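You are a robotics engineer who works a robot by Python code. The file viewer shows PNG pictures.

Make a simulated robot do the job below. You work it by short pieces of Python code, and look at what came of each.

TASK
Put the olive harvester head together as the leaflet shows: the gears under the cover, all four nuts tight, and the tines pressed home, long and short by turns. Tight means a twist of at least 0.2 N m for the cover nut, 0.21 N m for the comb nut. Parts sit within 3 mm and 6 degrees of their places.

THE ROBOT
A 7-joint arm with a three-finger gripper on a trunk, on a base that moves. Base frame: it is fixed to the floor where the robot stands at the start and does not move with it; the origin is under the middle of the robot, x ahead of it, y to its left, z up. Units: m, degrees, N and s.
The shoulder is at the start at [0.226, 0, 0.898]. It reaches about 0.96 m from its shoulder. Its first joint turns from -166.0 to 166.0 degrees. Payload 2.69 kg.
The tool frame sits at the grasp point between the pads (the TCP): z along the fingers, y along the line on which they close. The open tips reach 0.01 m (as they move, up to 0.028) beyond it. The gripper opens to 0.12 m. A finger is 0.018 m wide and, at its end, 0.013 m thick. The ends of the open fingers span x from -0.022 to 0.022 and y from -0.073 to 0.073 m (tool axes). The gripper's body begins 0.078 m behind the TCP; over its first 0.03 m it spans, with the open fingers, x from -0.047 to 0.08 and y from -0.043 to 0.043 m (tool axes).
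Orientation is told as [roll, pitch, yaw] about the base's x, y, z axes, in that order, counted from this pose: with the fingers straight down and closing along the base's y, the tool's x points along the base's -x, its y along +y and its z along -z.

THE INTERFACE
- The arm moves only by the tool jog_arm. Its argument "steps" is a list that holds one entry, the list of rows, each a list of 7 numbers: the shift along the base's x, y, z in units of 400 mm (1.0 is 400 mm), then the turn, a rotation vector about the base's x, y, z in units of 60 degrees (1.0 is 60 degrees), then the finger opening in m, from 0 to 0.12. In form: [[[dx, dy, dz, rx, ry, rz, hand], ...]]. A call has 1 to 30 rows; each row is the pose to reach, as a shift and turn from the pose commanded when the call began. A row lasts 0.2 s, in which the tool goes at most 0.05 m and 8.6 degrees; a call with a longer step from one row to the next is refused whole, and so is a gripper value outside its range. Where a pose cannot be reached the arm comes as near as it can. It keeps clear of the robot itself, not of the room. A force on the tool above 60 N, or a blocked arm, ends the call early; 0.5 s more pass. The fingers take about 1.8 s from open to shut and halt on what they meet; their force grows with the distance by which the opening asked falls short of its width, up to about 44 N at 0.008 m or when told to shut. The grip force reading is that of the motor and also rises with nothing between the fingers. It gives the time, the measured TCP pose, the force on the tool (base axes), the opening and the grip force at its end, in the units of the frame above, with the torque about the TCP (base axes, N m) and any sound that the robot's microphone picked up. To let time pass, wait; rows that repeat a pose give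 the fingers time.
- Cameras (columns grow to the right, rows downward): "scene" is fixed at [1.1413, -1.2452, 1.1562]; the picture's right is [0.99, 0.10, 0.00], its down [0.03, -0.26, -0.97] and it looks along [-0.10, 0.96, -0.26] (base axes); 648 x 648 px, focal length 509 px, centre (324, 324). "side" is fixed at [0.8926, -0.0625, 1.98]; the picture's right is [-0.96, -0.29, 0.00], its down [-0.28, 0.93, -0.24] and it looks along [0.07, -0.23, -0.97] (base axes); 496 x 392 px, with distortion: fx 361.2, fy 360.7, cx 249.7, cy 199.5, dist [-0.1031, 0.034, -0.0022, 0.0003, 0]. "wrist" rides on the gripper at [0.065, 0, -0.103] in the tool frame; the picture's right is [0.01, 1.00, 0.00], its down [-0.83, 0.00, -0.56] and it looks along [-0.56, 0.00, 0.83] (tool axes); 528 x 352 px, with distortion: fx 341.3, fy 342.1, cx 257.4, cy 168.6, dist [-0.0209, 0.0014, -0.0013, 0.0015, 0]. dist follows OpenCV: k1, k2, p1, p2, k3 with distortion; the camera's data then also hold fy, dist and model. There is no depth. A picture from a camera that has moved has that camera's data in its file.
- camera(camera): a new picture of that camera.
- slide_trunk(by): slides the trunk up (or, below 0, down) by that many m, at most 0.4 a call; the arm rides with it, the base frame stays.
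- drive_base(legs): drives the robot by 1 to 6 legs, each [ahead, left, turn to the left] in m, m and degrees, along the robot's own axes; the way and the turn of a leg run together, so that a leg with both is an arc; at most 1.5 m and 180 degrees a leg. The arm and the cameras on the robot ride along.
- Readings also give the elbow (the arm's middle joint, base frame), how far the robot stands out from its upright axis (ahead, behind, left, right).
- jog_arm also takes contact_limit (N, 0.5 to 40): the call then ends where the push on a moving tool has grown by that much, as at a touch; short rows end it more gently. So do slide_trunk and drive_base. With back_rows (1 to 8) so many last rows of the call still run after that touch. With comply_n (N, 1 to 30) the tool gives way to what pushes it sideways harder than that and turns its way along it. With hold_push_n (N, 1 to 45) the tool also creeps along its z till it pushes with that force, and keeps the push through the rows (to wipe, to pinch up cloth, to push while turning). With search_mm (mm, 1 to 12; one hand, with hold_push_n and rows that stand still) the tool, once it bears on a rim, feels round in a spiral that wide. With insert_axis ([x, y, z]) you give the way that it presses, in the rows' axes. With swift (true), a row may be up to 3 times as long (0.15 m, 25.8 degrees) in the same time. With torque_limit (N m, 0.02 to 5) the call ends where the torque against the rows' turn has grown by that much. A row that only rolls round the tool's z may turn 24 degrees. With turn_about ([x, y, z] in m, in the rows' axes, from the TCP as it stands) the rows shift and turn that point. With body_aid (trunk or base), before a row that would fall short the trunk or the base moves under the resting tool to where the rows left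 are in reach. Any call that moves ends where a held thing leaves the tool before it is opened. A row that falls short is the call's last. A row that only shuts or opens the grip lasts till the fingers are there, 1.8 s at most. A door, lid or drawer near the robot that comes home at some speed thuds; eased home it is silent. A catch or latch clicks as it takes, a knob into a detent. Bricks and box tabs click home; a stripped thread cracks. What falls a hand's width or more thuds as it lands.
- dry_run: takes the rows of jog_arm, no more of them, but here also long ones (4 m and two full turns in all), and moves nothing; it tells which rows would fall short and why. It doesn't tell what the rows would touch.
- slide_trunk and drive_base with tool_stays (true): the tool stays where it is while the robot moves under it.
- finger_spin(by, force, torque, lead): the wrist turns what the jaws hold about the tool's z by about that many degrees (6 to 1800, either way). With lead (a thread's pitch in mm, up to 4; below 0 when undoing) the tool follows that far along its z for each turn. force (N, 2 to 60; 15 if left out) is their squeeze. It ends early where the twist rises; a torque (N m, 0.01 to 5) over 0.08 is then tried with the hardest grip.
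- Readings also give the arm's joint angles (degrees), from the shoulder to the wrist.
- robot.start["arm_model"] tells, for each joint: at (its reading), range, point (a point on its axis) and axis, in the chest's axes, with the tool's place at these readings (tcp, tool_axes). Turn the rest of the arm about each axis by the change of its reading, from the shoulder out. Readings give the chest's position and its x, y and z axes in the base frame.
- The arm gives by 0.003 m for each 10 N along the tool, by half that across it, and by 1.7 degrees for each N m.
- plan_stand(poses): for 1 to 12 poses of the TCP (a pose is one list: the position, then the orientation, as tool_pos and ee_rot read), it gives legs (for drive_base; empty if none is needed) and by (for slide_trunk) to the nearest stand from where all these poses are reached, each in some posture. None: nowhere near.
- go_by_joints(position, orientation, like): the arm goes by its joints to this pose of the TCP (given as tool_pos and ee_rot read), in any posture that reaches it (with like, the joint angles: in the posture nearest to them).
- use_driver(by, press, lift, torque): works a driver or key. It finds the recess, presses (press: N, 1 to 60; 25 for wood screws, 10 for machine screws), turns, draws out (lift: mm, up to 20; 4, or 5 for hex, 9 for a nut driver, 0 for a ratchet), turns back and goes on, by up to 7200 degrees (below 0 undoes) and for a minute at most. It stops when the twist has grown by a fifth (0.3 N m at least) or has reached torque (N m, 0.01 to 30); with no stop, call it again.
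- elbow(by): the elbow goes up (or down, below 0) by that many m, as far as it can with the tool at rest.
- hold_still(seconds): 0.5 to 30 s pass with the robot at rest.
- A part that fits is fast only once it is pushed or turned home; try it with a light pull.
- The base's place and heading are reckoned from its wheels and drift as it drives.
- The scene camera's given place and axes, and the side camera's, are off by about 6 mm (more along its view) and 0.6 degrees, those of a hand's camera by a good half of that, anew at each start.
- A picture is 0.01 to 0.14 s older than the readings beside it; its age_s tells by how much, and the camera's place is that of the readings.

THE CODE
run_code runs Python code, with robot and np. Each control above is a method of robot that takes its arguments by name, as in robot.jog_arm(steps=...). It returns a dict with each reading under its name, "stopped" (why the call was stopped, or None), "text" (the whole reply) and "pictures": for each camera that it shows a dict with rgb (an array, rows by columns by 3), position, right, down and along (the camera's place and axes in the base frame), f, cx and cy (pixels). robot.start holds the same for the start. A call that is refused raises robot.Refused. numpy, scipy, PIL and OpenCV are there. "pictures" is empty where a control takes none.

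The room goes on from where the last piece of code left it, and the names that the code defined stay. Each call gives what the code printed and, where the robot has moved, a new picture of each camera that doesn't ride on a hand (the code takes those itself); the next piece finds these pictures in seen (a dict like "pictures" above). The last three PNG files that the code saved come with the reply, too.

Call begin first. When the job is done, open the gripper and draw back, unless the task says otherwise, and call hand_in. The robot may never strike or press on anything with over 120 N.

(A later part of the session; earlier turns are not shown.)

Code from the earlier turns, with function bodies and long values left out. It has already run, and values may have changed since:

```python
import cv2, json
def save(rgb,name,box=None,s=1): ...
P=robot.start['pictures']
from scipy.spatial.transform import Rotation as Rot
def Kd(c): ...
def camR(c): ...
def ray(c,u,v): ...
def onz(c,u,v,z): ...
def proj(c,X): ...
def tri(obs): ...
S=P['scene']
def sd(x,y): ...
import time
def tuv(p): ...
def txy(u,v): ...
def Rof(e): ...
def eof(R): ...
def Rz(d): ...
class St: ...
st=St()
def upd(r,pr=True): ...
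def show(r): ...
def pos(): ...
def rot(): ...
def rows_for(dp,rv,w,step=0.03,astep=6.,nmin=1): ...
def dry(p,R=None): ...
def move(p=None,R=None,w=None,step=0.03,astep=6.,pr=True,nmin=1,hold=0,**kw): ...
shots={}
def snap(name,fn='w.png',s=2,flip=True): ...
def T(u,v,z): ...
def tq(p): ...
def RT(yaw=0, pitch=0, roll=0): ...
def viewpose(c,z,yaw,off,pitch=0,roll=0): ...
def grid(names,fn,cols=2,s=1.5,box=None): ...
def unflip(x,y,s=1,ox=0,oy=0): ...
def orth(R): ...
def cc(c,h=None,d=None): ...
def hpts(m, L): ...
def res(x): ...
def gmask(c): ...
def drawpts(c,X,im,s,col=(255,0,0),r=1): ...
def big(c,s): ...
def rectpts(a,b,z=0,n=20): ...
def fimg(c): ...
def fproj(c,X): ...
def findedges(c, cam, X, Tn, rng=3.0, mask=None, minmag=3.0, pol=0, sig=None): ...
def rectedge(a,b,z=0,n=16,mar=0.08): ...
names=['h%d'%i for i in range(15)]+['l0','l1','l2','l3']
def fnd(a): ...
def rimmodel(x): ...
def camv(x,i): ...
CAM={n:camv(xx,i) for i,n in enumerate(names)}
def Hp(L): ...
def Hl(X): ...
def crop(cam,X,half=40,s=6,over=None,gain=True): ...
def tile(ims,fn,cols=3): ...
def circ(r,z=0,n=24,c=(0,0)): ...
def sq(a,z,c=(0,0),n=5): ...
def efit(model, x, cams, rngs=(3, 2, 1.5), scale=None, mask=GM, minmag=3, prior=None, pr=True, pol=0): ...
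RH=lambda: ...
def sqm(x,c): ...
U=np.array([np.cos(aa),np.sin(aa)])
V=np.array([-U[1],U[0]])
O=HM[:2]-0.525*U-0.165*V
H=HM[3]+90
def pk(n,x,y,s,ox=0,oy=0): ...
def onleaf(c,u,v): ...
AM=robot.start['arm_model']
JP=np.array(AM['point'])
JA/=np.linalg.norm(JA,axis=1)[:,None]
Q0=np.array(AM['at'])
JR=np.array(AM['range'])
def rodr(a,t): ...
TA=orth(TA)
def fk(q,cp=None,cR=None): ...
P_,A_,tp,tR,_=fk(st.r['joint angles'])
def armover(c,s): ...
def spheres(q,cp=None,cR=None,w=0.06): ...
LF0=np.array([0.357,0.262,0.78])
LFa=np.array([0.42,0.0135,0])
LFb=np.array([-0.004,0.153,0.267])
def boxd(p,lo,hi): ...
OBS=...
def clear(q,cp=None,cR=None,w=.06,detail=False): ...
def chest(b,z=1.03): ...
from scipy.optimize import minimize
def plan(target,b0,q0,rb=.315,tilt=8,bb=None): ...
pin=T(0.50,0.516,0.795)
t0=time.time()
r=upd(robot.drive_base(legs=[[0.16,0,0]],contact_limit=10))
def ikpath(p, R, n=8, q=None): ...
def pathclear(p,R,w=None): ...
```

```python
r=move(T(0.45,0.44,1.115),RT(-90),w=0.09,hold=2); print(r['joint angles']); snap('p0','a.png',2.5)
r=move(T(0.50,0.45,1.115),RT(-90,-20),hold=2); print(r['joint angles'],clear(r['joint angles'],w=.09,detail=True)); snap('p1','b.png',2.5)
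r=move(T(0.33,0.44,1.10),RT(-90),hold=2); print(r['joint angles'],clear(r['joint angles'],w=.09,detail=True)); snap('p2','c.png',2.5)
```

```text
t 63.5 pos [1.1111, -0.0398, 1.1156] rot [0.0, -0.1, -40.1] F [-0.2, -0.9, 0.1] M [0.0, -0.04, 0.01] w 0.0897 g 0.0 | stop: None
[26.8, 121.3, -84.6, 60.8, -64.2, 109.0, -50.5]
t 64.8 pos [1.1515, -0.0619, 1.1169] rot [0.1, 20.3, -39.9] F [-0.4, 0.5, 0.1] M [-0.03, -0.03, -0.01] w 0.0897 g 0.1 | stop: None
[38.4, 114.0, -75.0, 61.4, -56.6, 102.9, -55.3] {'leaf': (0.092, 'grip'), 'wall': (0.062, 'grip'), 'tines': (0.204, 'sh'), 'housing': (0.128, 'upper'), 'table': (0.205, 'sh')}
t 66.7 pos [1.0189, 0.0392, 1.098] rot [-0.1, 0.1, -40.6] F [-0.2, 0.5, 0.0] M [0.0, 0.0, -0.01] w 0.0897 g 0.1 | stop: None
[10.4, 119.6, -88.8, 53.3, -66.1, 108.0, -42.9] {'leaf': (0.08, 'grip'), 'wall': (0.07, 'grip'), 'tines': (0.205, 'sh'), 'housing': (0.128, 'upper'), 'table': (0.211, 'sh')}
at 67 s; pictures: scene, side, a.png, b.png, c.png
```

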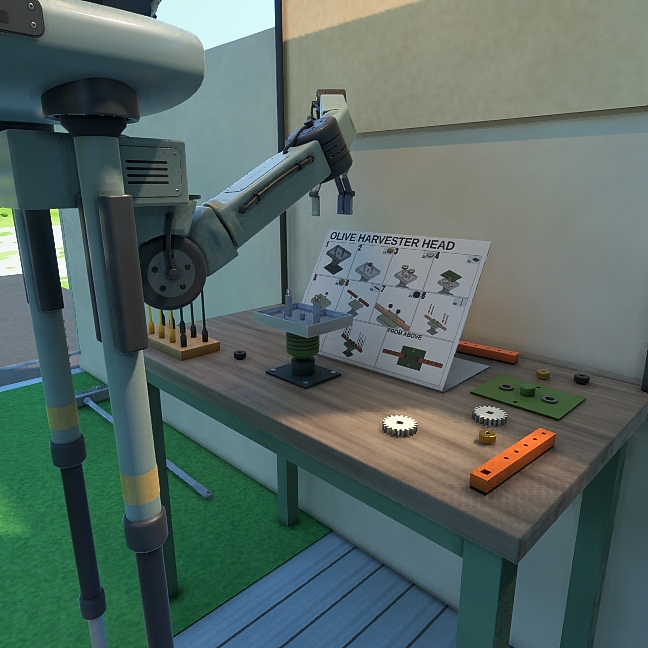

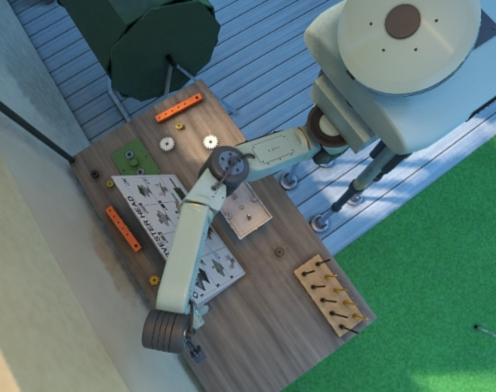

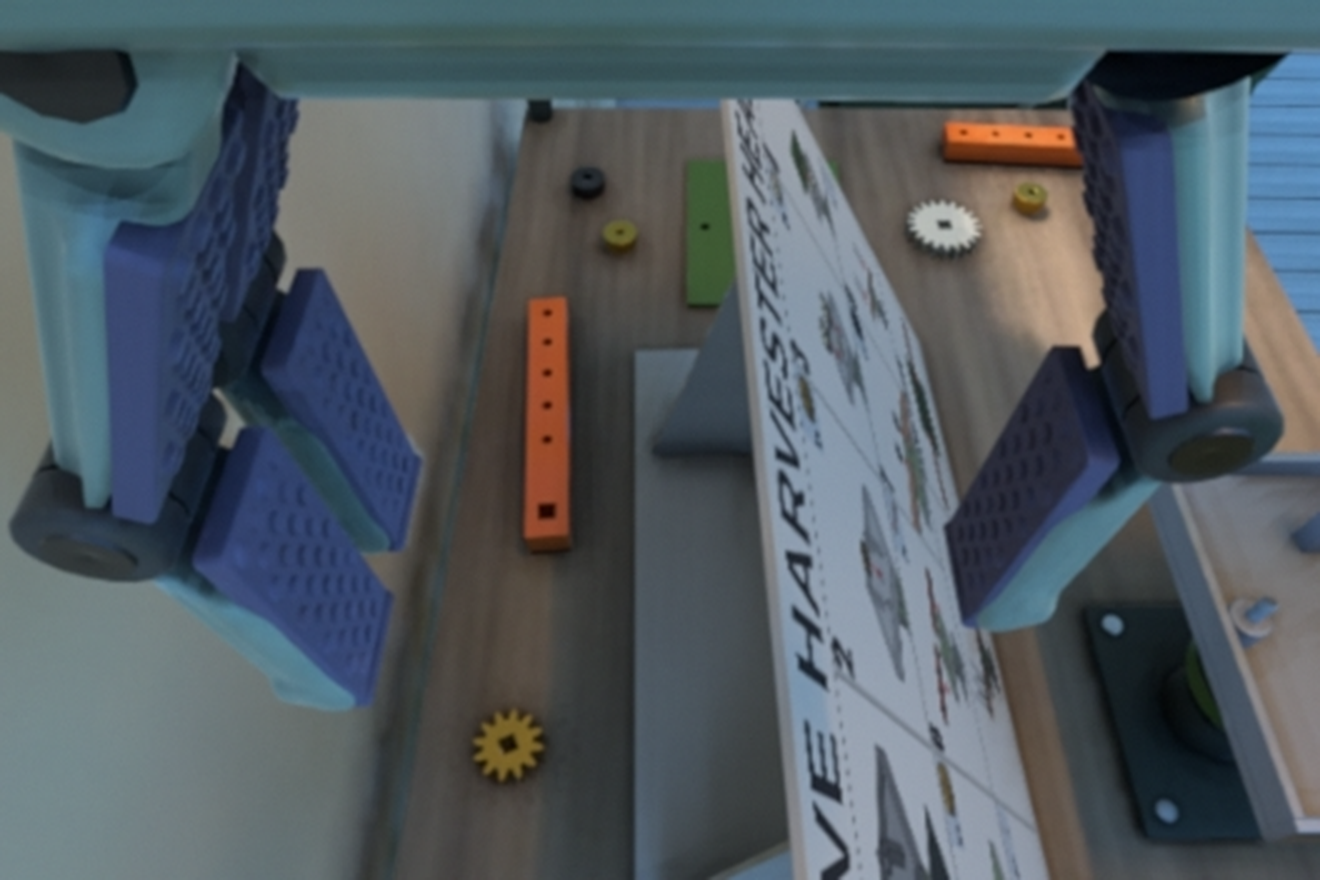

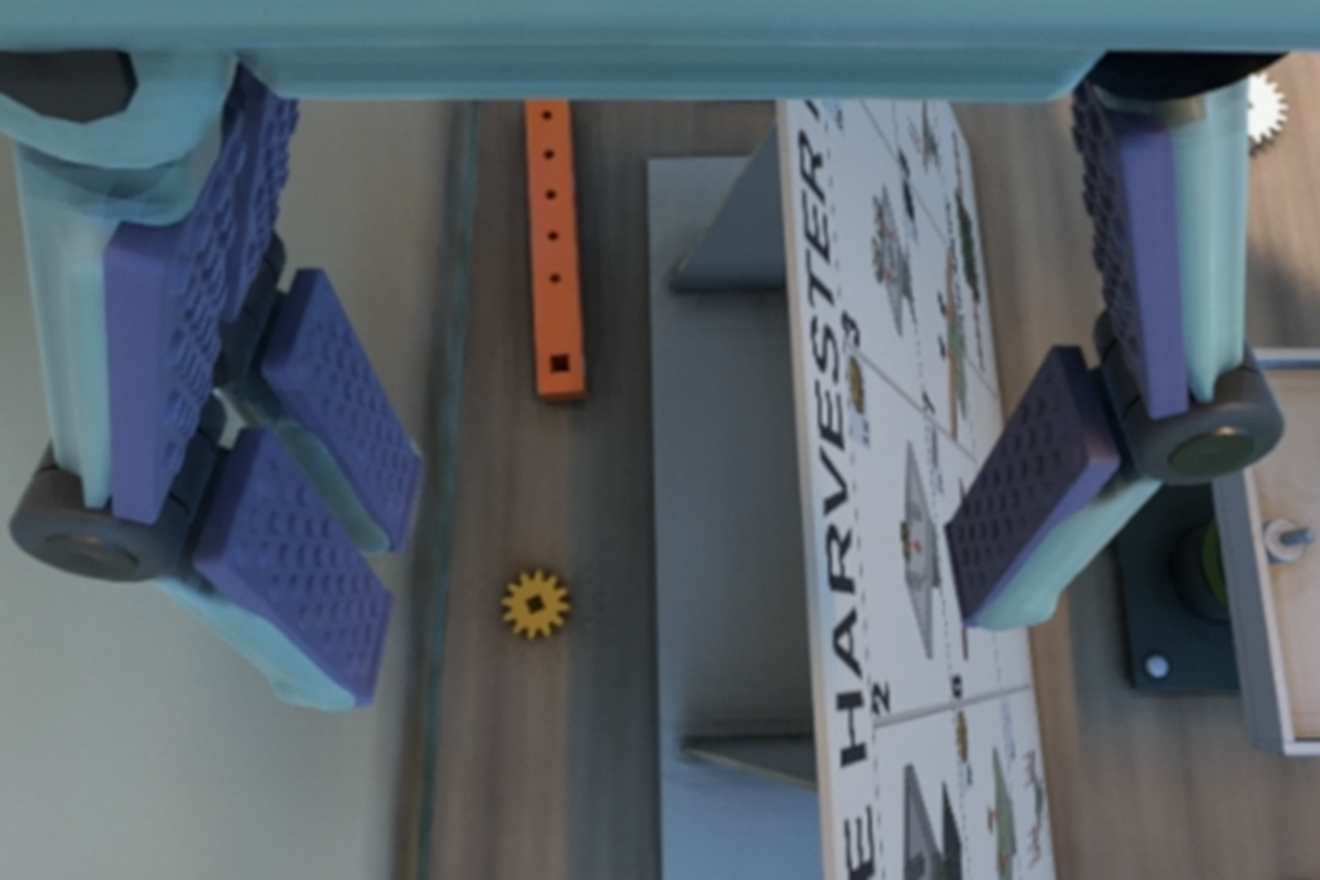

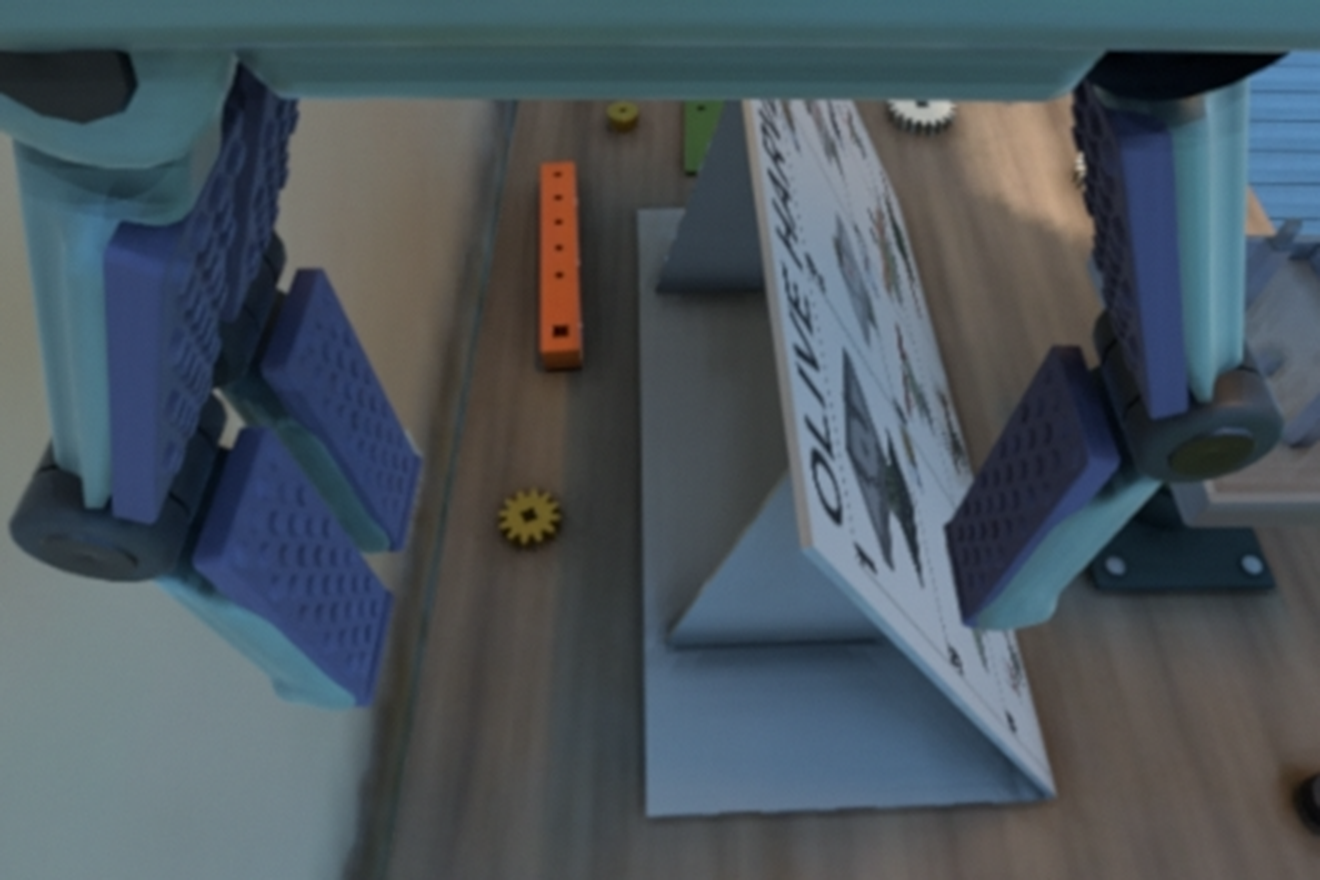

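```python
for n in ('p0','p1','p2'): CAM[n]=cc(shots[n])
def tr3(*l):
    X,e=tri([pk(*a) for a in l]); return tq(X),e
print('pinion',tr3(('p0',508,744,2.5),('p1',535,604,2.5),('p2',529,515,2.5)))
print('comb sq',tr3(('p0',547,511,2.5),('p1',560,363,2.5),('p2',561,331,2.5)))
print('comb last hole',tr3(('p0',547,313,2.5),('p1',547,115,2.5),('p2',558,175,2.5)))
print('foot corner',tr3(('p0',636,351,2.5),('p1',648,160,2.5),('p2',638,210,2.5)))
print('bolt',tr3(('p0',1165,811,2.5),('p1',1157,665,2.5),('p2',1115,566,2.5)))
print('leaf TL back',tq(onz(*pk('p2',801,546,2.5),1.045)),tq(onz(*pk('p2',813,546,2.5),1.047)),'top edge',tq(onz(*pk('p0',722,100,2.5),1.045)),tq(onz(*pk('p0',790,870,2.5),1.045)))
for x,y in ((388,860),(420,660),(470,360),(517,102)): print('green line',tq(onz(*pk('p2',x,y,2.5),.78)),tq(onz(*pk('p2',x,y,2.5),0)))
for x,y in ((355,860),(380,690),(440,400),(500,102)): print('dark line',tq(onz(*pk('p2',x,y,2.5),.78)),tq(onz(*pk('p2',x,y,2.5),0)))
tile([crop(CAM['p2'],T(.4,.58,.78),70,5),crop(CAM['p0'],T(1.0,.58,.78),70,5),crop(CAM['l2'],T(1.0,.58,.78),70,5),crop(CAM['l1'],T(.15,.58,.78),70,5)],'a.png',2)
save(P['scene']['rgb'] if isinstance(P,dict) else S['rgb'],'b.png',(520,290,648,460),6)
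```

```text
pinion (array([0.507 , 0.5225, 0.7943]), [1.6, 0.5, 1.3])
comb sq (array([0.6346, 0.5129, 0.8032]), [1.9, 0.6, 1.5])
comb last hole (array([0.7894, 0.5265, 0.8011]), [2.2, 0.8, 1.7])
foot corner (array([0.7705, 0.4675, 0.7843]), [1.6, 0.6, 1.1])
bolt (array([0.4768, 0.2022, 0.788 ]), [2.3, 0.9, 1.4])
leaf TL back [0.3547 0.4139 1.045 ] [0.3537 0.4118 1.047 ] top edge [0.6577 0.4252 1.045 ] [0.4141 0.4192 1.045 ]
green line [0.3346 0.5721 0.78  ] [0.4524 0.8137 0.    ]
green line [0.4295 0.5726 0.78  ] [0.7217 0.8152 0.    ]
green line [0.6314 0.5729 0.78  ] [1.2944 0.816  0.    ]
green line [0.9124 0.5706 0.78  ] [2.0917 0.8094 0.    ]
dark line [0.3346 0.5872 0.78  ] [0.4524 0.8566 0.    ]
dark line [0.4137 0.5904 0.78  ] [0.677  0.8657 0.    ]
dark line [0.5988 0.5875 0.78  ] [1.202  0.8575 0.    ]
dark line [0.9126 0.5848 0.78  ] [2.0921 0.8498 0.    ]
at 67 s; pictures: a.png, b.png
```

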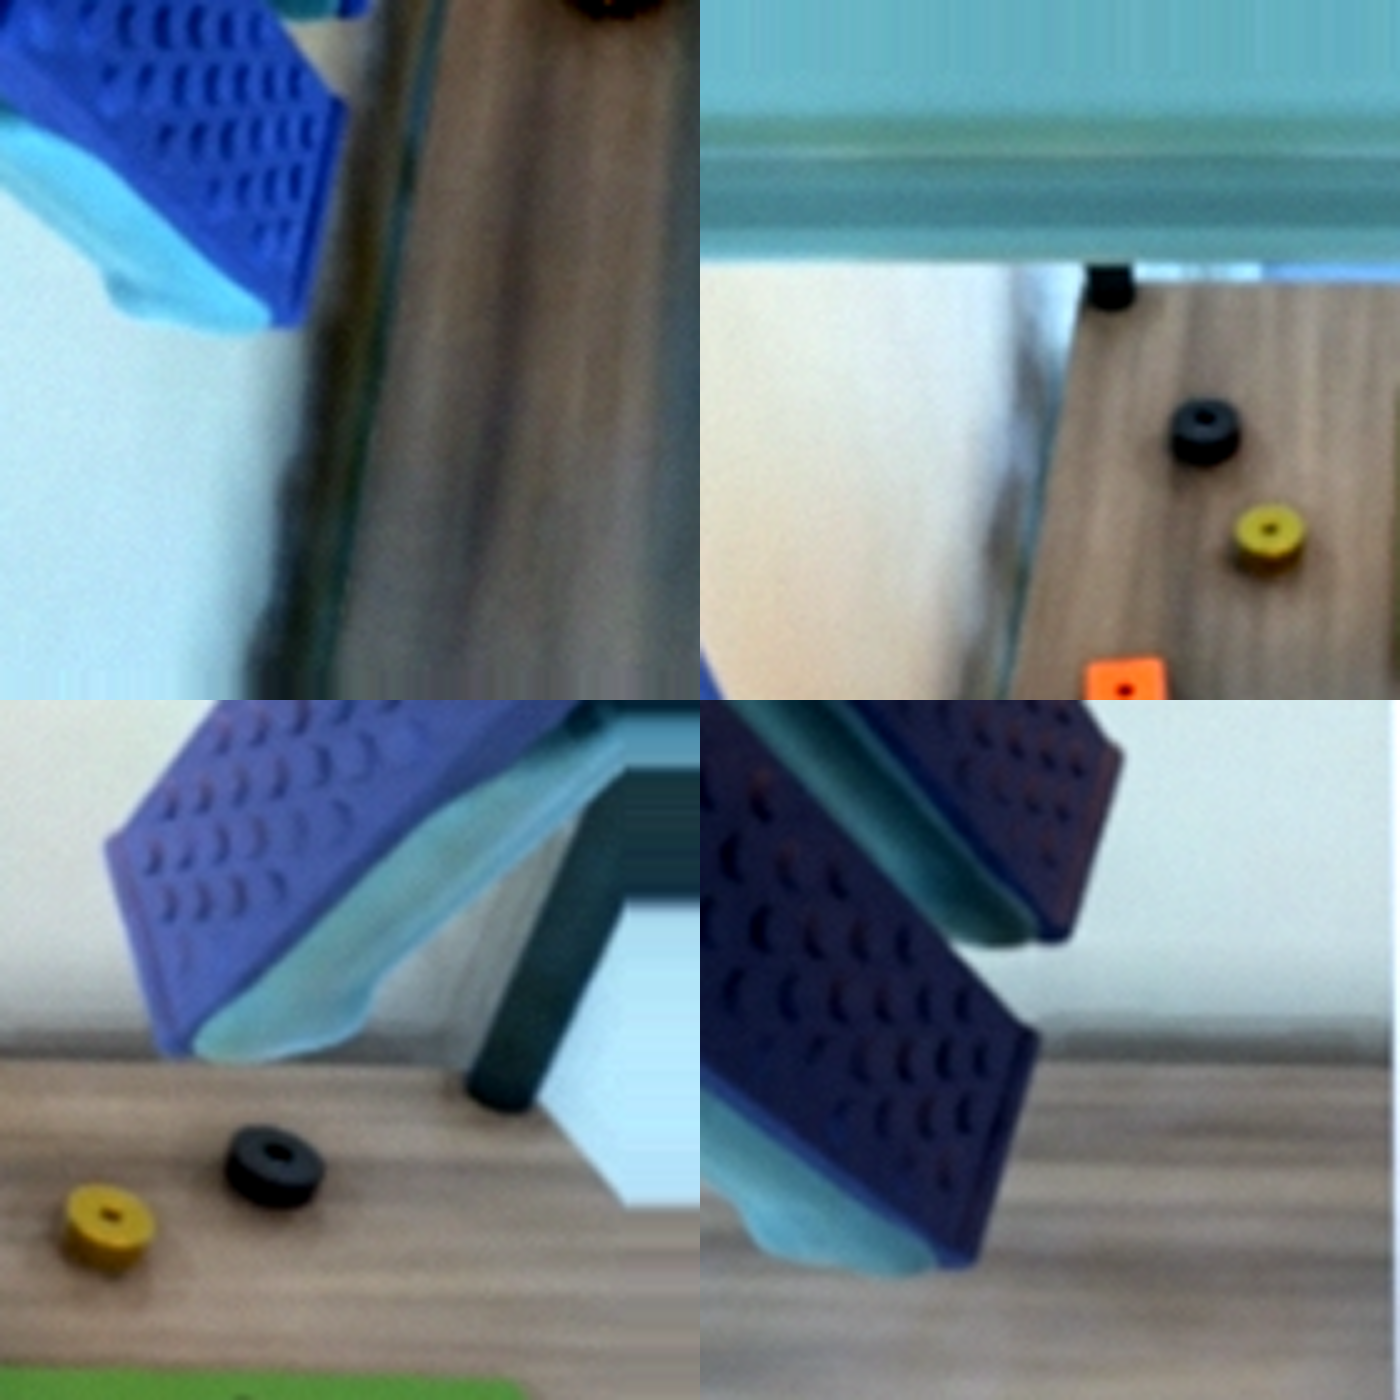

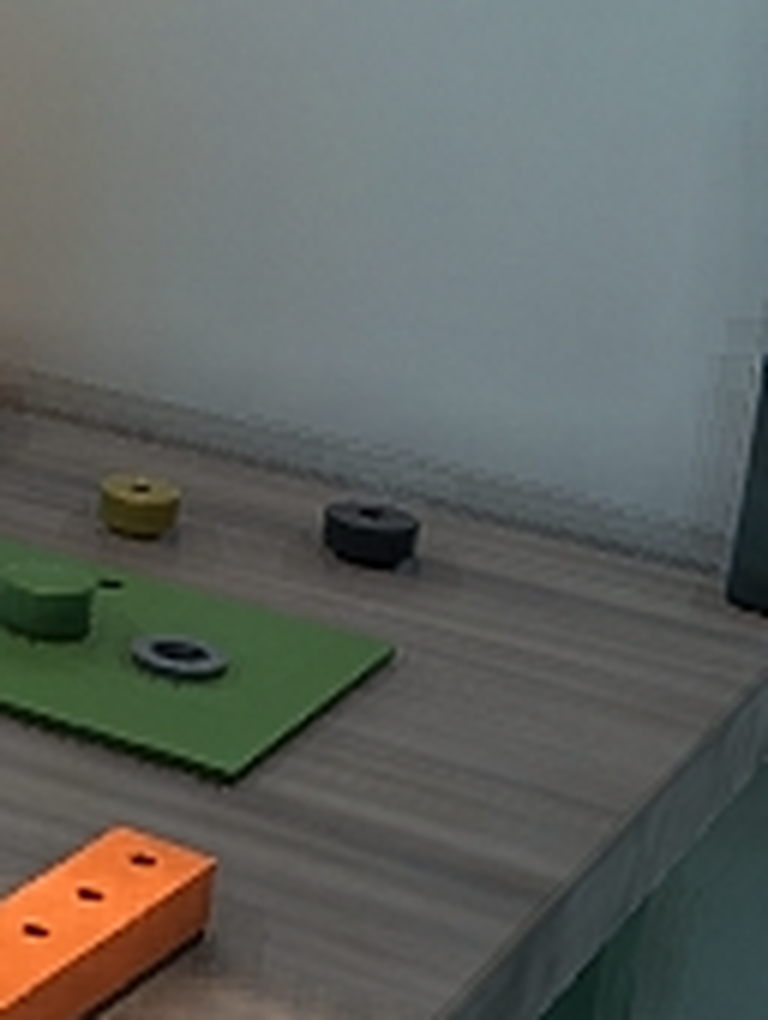

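```python
c0=cc(robot.start['pictures']['wrist'])
a0=np.radians(-38.9); U0=np.array([np.cos(a0),np.sin(a0)]); V0=np.array([-U0[1],U0[0]])
def q0(X): d=X[:2]-np.array([0.478,-0.079]); return np.array([d@U0,d@V0,X[2]])
for nm,(x,y,z) in {'wallfoot1':(600,2,0),'wallfoot2':(520,105,0),'wallfoot3':(432,212,0),'table corner top':(401,513,.782),'table left edge':(5,297,.782),'table back edge':(345,570,.782),'table back edge2':(295,620,.782),'leg foot':(428,138,0)}.items():
    print(nm,q0(onz(c0,(x+.5)/2-.5,(y+.5)/2-.5,z)))
save(c0['rgb'],'a.png',(100,0,330,320),4)
```

```text
wallfoot1 [-0.2879  0.5893  0.    ]
wallfoot2 [-0.0995  0.5924  0.    ]
wallfoot3 [0.1364 0.5892 0.    ]
table corner top [0.0033 0.5618 0.782 ]
table left edge [-0.0021  0.2983  0.782 ]
table back edge [0.0801 0.5638 0.782 ]
table back edge2 [0.1584 0.5654 0.782 ]
leg foot [0.0352 0.5095 0.    ]
at 67 s; pictures: a.png
```

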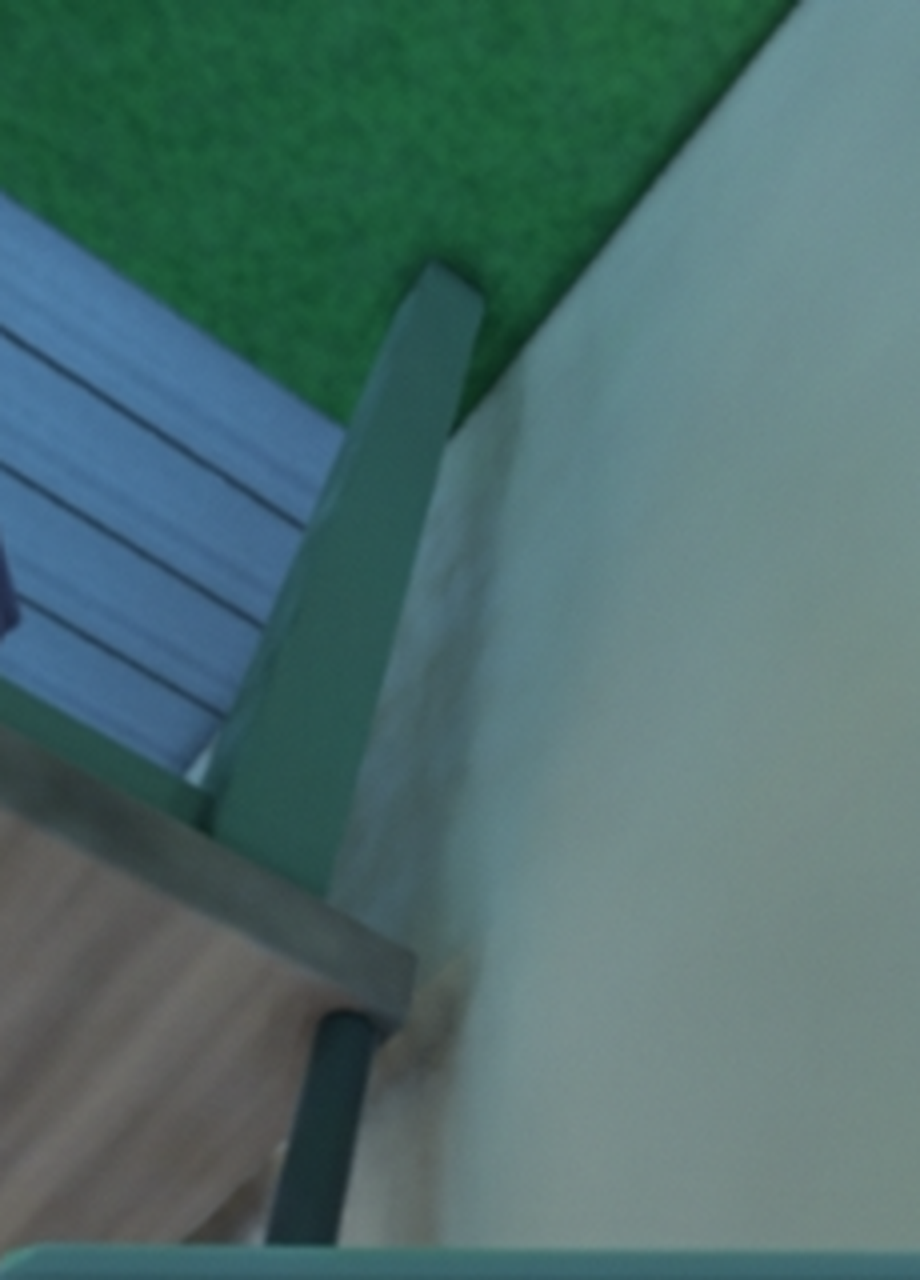

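```python
def onv(c,u,v,vv):
    o,w=ray(c,u,v); t=(vv-q0(o)[1])/(w[:2]@V0); return q0(o+t*w)
print('panel',onv(S,287,139,.55),onv(S,640,106,.55),onv(S,287,139,.59),onv(S,640,106,.59),'post',onv(S,283,200,.55))
OBS['panel']=([0,0.535,1.25],[1.06,0.6,2.0]); OBS['postL']=([0.0,0.535,.78],[0.04,0.57,2]); OBS['postR']=([1.015,0.535,.78],[1.055,0.57,2])
def spheres(q,cp=None,cR=None,w=0.06):
    P,A,tp,tR,Fs=fk(q,cp,cR); Sp=[];lab=[]
    def seg(a,b,r,n,l):
        for t in np.linspace(0,1,n): Sp.append(np.r_[a+(b-a)*t,r]); lab.append(l)
    seg(P[1]-A[1]*.03,P[1]+A[1]*.03,.068,2,'sh'); seg(P[2],P[3],.058,8,'upper'); seg(P[3]-A[3]*.02,P[3]+A[3]*.02,.066,2,'elbow'); seg(P[3],P[4],.052,4,'fore0'); seg(P[4],P[5],.042,24,'fore')
    seg(P[5]-A[5]*.02,P[5]+A[5]*.02,.045,2,'wrist'); seg(P[5],tp-tR[:,2]*.10,.04,6,'hand')
    for l,r in (([.062,0,-.11],.032),([.03,.025,-.095],.026),([.03,-.025,-.095],.026),([-.028,.025,-.1],.024),([-.028,-.025,-.1],.024),([0,w/2+.012,-.04],.022),([0,-w/2-.012,-.04],.022)):
        Sp.append(np.r_[tp+tR@np.array(l),r]); lab.append('grip')
    return np.array(Sp),lab,tp,tR,P
pin=T(0.507,0.5225,0.81)
for rb,b0,bb in ((.315,[.5,-.32,0],[(None,None),(None,None),(0,0)]),(.35,[.53,-.355,0],[(53,53),(-35.5,-35.5),(0,0)]),(.28,[.5,-.3,0],[(None,None),(None,None),(0,0)])):
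    for tilt in (1,6): plan(pin,b0,[14,120,-143,72,-36,64,-28],rb,tilt,bb)
```

```text
panel [0.0597 0.55   1.2903] [0.9714 0.55   1.2886] [0.014  0.59   1.2954] [0.9608 0.59   1.2937] post [0.0362 0.55   1.1166]
True base [ 66.9 -31.5   0. ] q [   5.  120. -143.   68.  -37.   63.  -33.] clr 1.1 elb [0.674 0.238 1.186] wrist [0.503 0.524 1.045] rot [  -0.   -1. -112.] {'leaf': (0.011, 'fore'), 'wall': (0.011, 'grip'), 'tines': (0.318, 'sh'), 'housing': (0.12, 'upper'), 'table': (0.048, 'grip'), 'panel': (0.137, 'fore'), 'postL': (0.376, 'grip'), 'postR': (0.37, 'elbow')}
True base [ 66.8 -31.5   0. ] q [   5.  120. -143.   68.  -37.   64.  -33.] clr 1.1 elb [0.673 0.238 1.186] wrist [0.501 0.524 1.045] rot [   0.   -1. -112.] {'leaf': (0.011, 'fore'), 'wall': (0.011, 'grip'), 'tines': (0.316, 'sh'), 'housing': (0.119, 'upper'), 'table': (0.048, 'grip'), 'panel': (0.137, 'fore'), 'postL': (0.375, 'grip'), 'postR': (0.372, 'elbow')}
True base [ 53.  -35.5   0. ] q [  16.  117. -143.   61.  -36.   67.  -35.] clr 0.2 elb [0.601 0.199 1.167] wrist [0.507 0.526 1.045] rot [  -1.   -1. -126.] {'leaf': (0.002, 'fore'), 'wall': (0.002, 'grip'), 'tines': (0.204, 'sh'), 'housing': (0.112, 'upper'), 'table': (0.047, 'grip'), 'panel': (0.146, 'fore'), 'postL': (0.385, 'grip'), 'postR': (0.434, 'fore0')}
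True base [ 53.  -35.5   0. ] q [  16.  117. -143.   61.  -37.   67.  -34.] clr 0.2 elb [0.599 0.199 1.167] wrist [0.503 0.526 1.045] rot [  -0.   -1. -126.] {'leaf': (0.002, 'fore'), 'wall': (0.002, 'grip'), 'tines': (0.204, 'sh'), 'housing': (0.112, 'upper'), 'table': (0.048, 'grip'), 'panel': (0.146, 'fore'), 'postL': (0.383, 'grip'), 'postR': (0.436, 'fore0')}
True base [ 70.1 -28.5   0. ] q [   8.  120. -133.   77.  -46.   62.  -20.] clr 1.3 elb [0.722 0.266 1.189] wrist [0.507 0.518 1.045] rot [   1.    0. -114.] {'leaf': (0.014, 'fore'), 'wall': (0.013, 'grip'), 'tines': (0.341, 'sh'), 'housing': (0.122, 'sh'), 'table': (0.047, 'grip'), 'panel': (0.133, 'fore'), 'postL': (0.379, 'grip'), 'postR': (0.318, 'elbow')}
True base [ 72.2 -28.    0. ] q [   5.  120. -134.   76.  -47.   63.  -16.] clr 1.4 elb [0.723 0.272 1.189] wrist [0.498 0.516 1.045] rot [   2.   -1. -115.] {'leaf': (0.014, 'fore'), 'wall': (0.014, 'grip'), 'tines': (0.362, 'sh'), 'housing': (0.128, 'sh'), 'table': (0.046, 'grip'), 'panel': (0.133, 'fore'), 'postL': (0.375, 'grip'), 'postR': (0.313, 'elbow')}
at 67 s; pictures: none, as the robot has not moved
```

```python
r=move(T(0.525,0.30,1.10),RT(-90))
def toolcam(c):
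    o=cc(c); R=c['tR']; o['position']=R.T@(o['position']-c['tp'])
    for k in ('right','down','along'): o[k]=R.T@o[k]
    return o
# mean nominal mount from all shots
tcs=[toolcam(shots[n]) for n in names]; TCp=np.mean([t['position'] for t in tcs],0); TCR=orth(np.mean([camR(t) for t in tcs],0)); print(TCp,TCR)
def toolcam(c):
    o=dict(c); o['position']=TCp; o['right'],o['down'],o['along']=TCR.T; return o
def ony(c,u,v,y):
    o,w=ray(c,u,v); return o+w*(y-o[1])/w[1]
def grip(w,n=1,pr=True):
    st.w=w; return upd(robot.jog_arm(steps=[[[0,0,0,0,0,0,w]]*n]),pr)
tc=toolcam(shots['h0'])
for w,l in ((.12,[(1060,492,-1),(1090,596,-1),(312,422,1),(288,512,1),(270,563,1),(238,676,1)]),(.09,[(947,528,-1),(965,625,-1),(420,457,1),(403,548,1),(391,596,1),(371,703,1)])):
    for x,y,s_ in l: print(w,ony(tc,*unflip(x,y,2.5),s_*w/2))
for w in (.055,.035,.012):
    grip(w); snap('g%d'%(w*1000),None)
grid(['g55','g35','g12'],'a.png',3,2.5,(160,60,380,340))
```

```text
t 68.9 pos [1.0787, -0.1955, 1.1008] rot [0.3, -0.1, -40.1] F [0.5, -0.2, 0.0] M [-0.03, 0.01, -0.02] w 0.0897 g 0.0 | stop: None
[ 0.0617 -0.0006 -0.1069] [[ 0.0028 -0.8304 -0.5571]
 [ 1.      0.0009  0.0038]
 [-0.0026 -0.5571  0.8304]]
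0.12 [-0.0074 -0.06    0.0057]
0.12 [ 0.0101 -0.06    0.0057]
0.12 [-0.0215  0.06    0.0069]
0.12 [-0.0048  0.06    0.0077]
0.12 [0.0044 0.06   0.0068]
0.12 [0.0216 0.06   0.0071]
0.09 [-0.0068 -0.045   0.0161]
0.09 [ 0.01   -0.045   0.0166]
0.09 [-0.0222  0.045   0.0183]
0.09 [-0.0045  0.045   0.019 ]
0.09 [0.0046 0.045  0.0179]
0.09 [0.0216 0.045  0.0186]
t 69.8 pos [1.0787, -0.1954, 1.1005] rot [0.3, -0.1, -40.1] F [-0.4, -0.6, 0.1] M [-0.01, 0.03, 0.01] w 0.0547 g 0.0 | stop: None
t 70.6 pos [1.0787, -0.1954, 1.1005] rot [0.3, -0.1, -40.1] F [-1.0, 0.3, -0.5] M [-0.02, 0.03, 0.02] w 0.0347 g 0.1 | stop: None
t 71.4 pos [1.0787, -0.1954, 1.1005] rot [0.3, -0.1, -40.1] F [-0.3, -0.1, 0.5] M [-0.01, -0.01, 0.0] w 0.0114 g 0.1 | stop: None
at 71 s; pictures: scene, side, a.png
```

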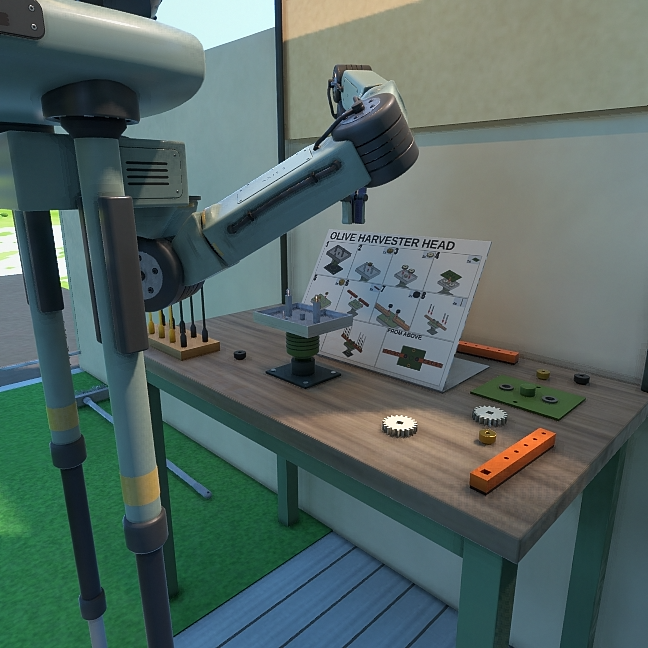

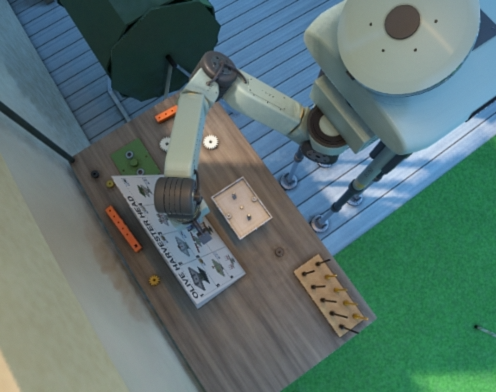

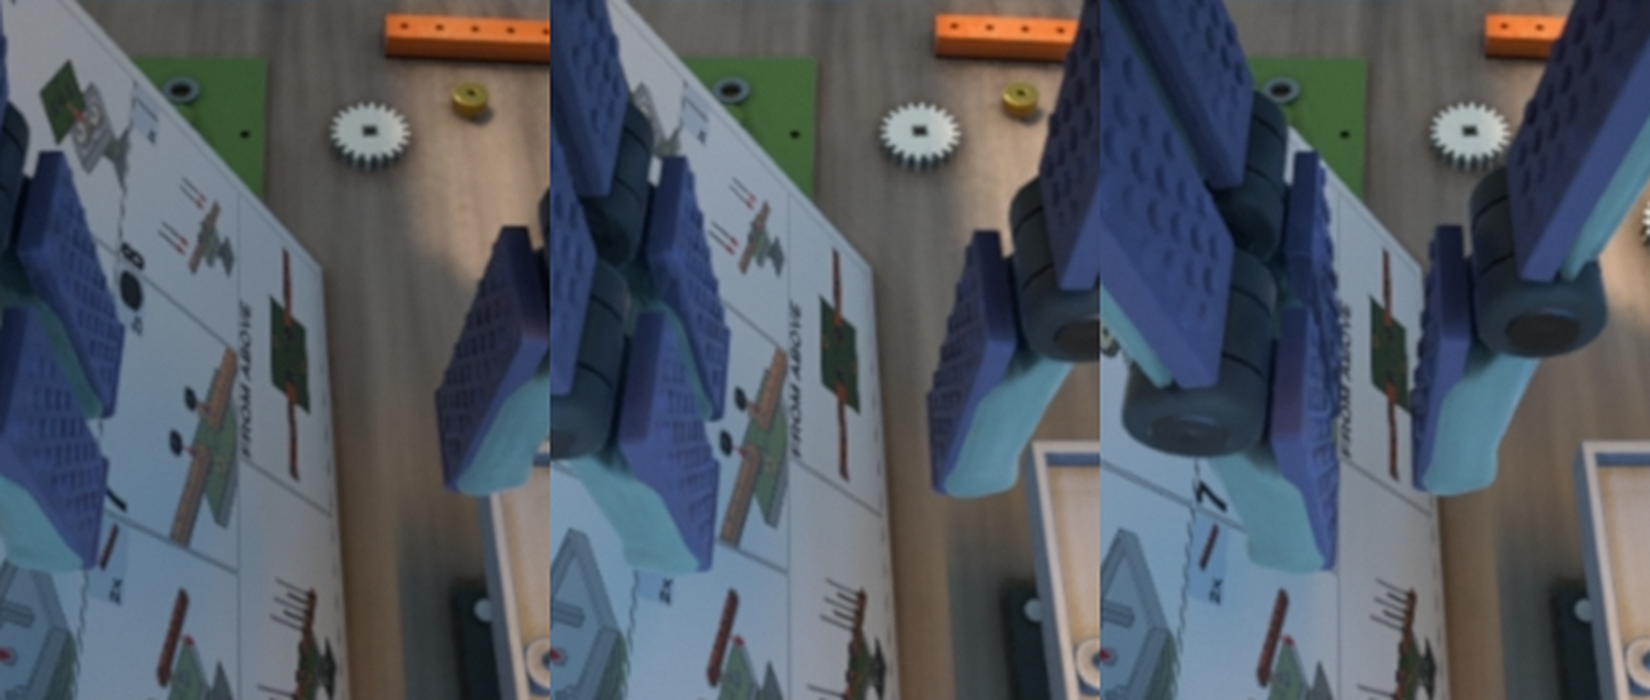

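```python
print('front edge',tq(onz(*pk('h4',1000,756,1.5,792,528),.782)),tq(onz(*pk('h4',1400,759,1.5,792,528),.782)))
grip(0.05,pr=False)
r=upd(robot.drive_base(legs=[[0.028,-0.125,0]],contact_limit=10)); print(r['text']); print(tuv(r['robot x, y, heading']),tq(pos()))
```

```text
front edge [0.687  0.0026 0.782 ] [ 0.3508 -0.002   0.782 ]
t 75.7 pos [1.1926, -0.2558, 1.101] rot [0.3, -0.1, -40.1] F [1.3, 0.5, 1.7] M [-0.04, 0.01, 0.0] w 0.0493 g 0.0 | stop: None
t: 75.7
tool_pos: [1.1926, -0.2558, 1.101]
ee_rot: [0.3, -0.1, -40.1]
contact_force: [1.3, 0.5, 1.7]
moment: [-0.04, 0.01, 0.0]
width: 0.0493
grasp_force: 0.0
joint angles: [56.2, 117.1, -65.0, 97.8, -58.3, 108.2, -37.5]
elbow: [1.2362, -0.5884, 1.2047]
trunk travel left (down, up): [-0.605, 0.008]
robot x, y, heading: [0.7743, -0.7565, 49.5]
stands out: [0.704, 0.306, 0.306, 0.314]
chest position: [0.8555, -0.6616, 1.0294]
chest axes: [[0.6489, 0.7609, -0.0002], [-0.7609, 0.6489, 0.0004], [0.0004, -0.0001, 1.0]]
[ 0.656  -0.3253] [0.6531 0.3271 1.101 ]
at 76 s; pictures: scene, side
```

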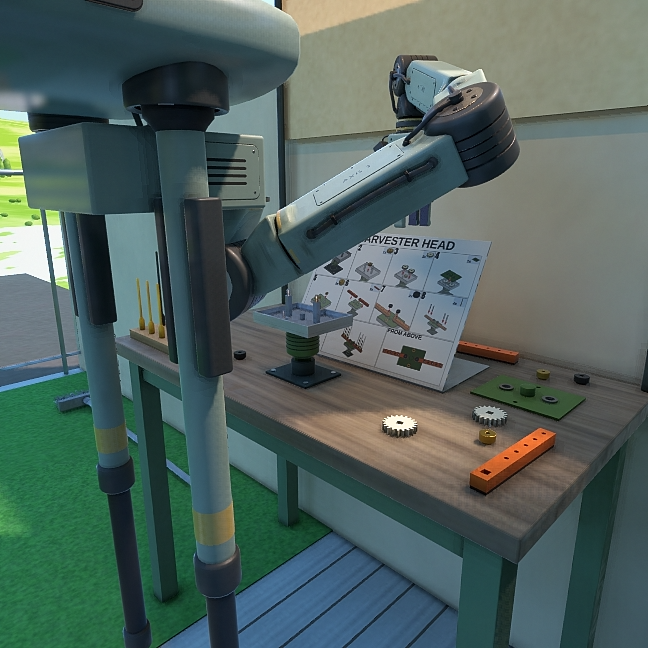

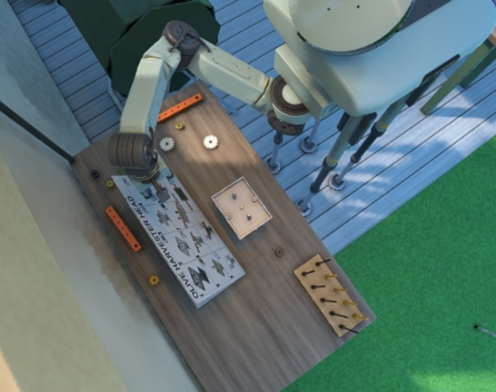

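```python
def tiltU(th,R): return Rot.from_rotvec(np.r_[U,0]*th,degrees=True).as_matrix()@R
def tiltV(th,R): return Rot.from_rotvec(np.r_[V,0]*th,degrees=True).as_matrix()@R
def cl():
    d=clear(st.r['joint angles'],w=st.r['width'],detail=True); print('  q',st.r['joint angles'],'elb',tq(st.r['elbow']),'tcp',tq(pos()),{k:v for k,v in d.items() if v[0]<.06})
for p,R in ((T(.52,.45,1.11),tiltU(10,RT(-90))),(T(.507,.505,1.07),tiltU(10,RT(-90)))):
    t=dry(p,R); print(t)
    if 'every' not in t: break
    move(p,R,step=.02,hold=2); cl()
snap('p3','a.png',2.5)
```

```text
every row is in reach
t 78.3 pos [1.1691, -0.0766, 1.1093] rot [9.8, -0.2, -40.3] F [0.6, 0.9, -0.4] M [0.04, 0.01, 0.0] w 0.0493 g 0.0 | stop: None
  q [27.8, 118.6, -76.1, 74.9, -72.8, 103.6, -37.6] elb [0.7721 0.1891 1.207 ] tcp [0.5197 0.449  1.1093] {}
every row is in reach
t 79.6 pos [1.1964, -0.0273, 1.0686] rot [9.9, 0.1, -40.1] F [0.2, -1.5, 0.6] M [0.02, 0.0, 0.0] w 0.0493 g 0.0 | stop: None
  q [20.6, 114.7, -81.9, 64.7, -77.7, 100.3, -43.2] elb [0.7399 0.2146 1.1814] tcp [0.5088 0.5043 1.0686] {'leaf': (0.049, 'grip'), 'wall': (0.038, 'grip'), 'panel': (0.01, 'wrist')}
at 80 s; pictures: scene, side, a.png
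```

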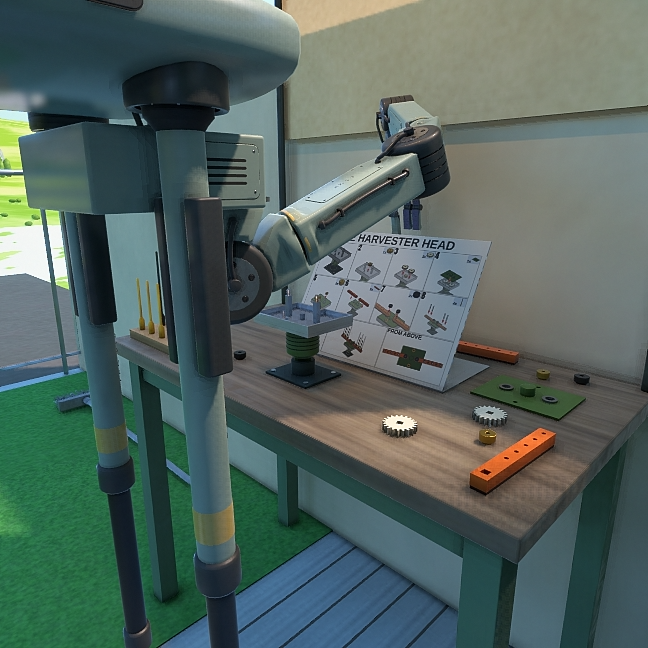

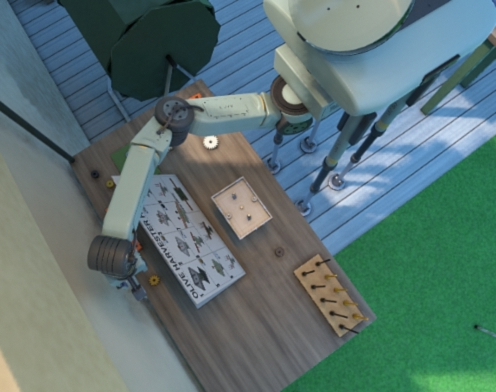

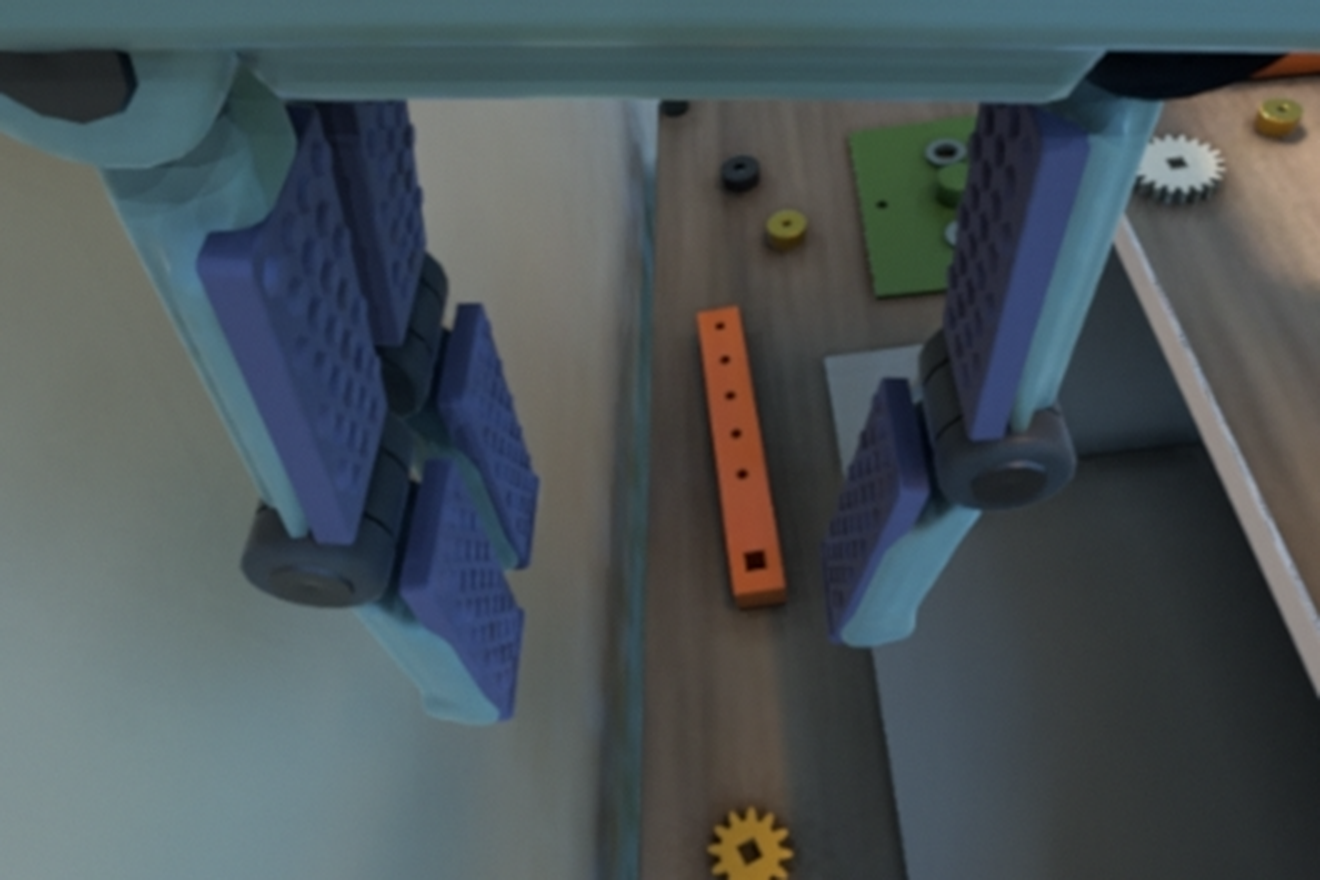

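```python
for p,R in ((T(.507,.512,.98),tiltU(8,RT(-90))),(T(.49,.519,.91),tiltU(2,RT(-90)))):
    t=dry(p,R); print(t)
    if 'every' not in t: break
    r=move(p,R,step=.01,astep=2,hold=2,contact_limit=8); cl(); 
    if r['stopped']: break
    snap('p4' if p[2]>.95 else 'p5','a.png',2.5)
r=upd(robot.elbow(by=0.1)); print(r['text']); cl()
```

```text
every row is in reach
t 83.7 pos [1.2011, -0.0181, 0.9826] rot [8.4, 0.0, -40.2] F [0.0, 0.3, -0.1] M [0.0, -0.03, 0.01] w 0.0493 g 0.0 | stop: None
  q [22.2, 108.2, -85.7, 70.5, -80.6, 94.4, -40.8] elb [0.7574 0.2282 1.1445] tcp [0.5064 0.5143 0.9826] {'leaf': (0.037, 'grip'), 'wall': (0.027, 'grip'), 'panel': (0.006, 'wrist')}
every row is in reach
t 87.3 pos [1.19, -0.005, 0.9092] rot [1.5, -0.1, -40.2] F [1.1, 0.2, -1.2] M [0.01, 0.03, -0.01] w 0.0493 g 0.2 | stop: None
  q [17.5, 102.0, -89.7, 65.2, -80.4, 94.2, -42.3] elb [0.7316 0.2443 1.1045] tcp [0.4895 0.5172 0.9092] {'leaf': (0.042, 'fore'), 'wall': (0.02, 'grip')}
t 88.6 pos [1.1899, -0.0049, 0.9096] rot [1.5, -0.1, -40.2] F [-0.2, 0.2, -0.4] M [-0.01, -0.04, 0.01] w 0.0493 g 0.1 | stop: None
t: 88.6
tool_pos: [1.1899, -0.0049, 0.9096]
ee_rot: [1.5, -0.1, -40.2]
contact_force: [-0.2, 0.2, -0.4]
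moment: [-0.01, -0.04, 0.01]
width: 0.0493
grasp_force: 0.1
joint angles: [11.4, 121.0, -123.7, 65.2, -47.9, 76.3, -50.9]
elbow: [1.1524, -0.3663, 1.1987]
trunk travel left (down, up): [-0.605, 0.008]
robot x, y, heading: [0.7743, -0.7566, 49.5]
stands out: [0.89, 0.306, 0.306, 0.306]
chest position: [0.8551, -0.6616, 1.0298]
chest axes: [[0.6489, 0.7609, 0.0002], [-0.7609, 0.6489, -0.0002], [-0.0003, 0.0, 1.0]]
  q [11.4, 121.0, -123.7, 65.2, -47.9, 76.3, -50.9] elb [0.6936 0.2167 1.1987] tcp [0.4894 0.5172 0.9096] {'leaf': (0.055, 'hand'), 'wall': (0.02, 'grip')}
at 89 s; pictures: scene, side, a.png
```

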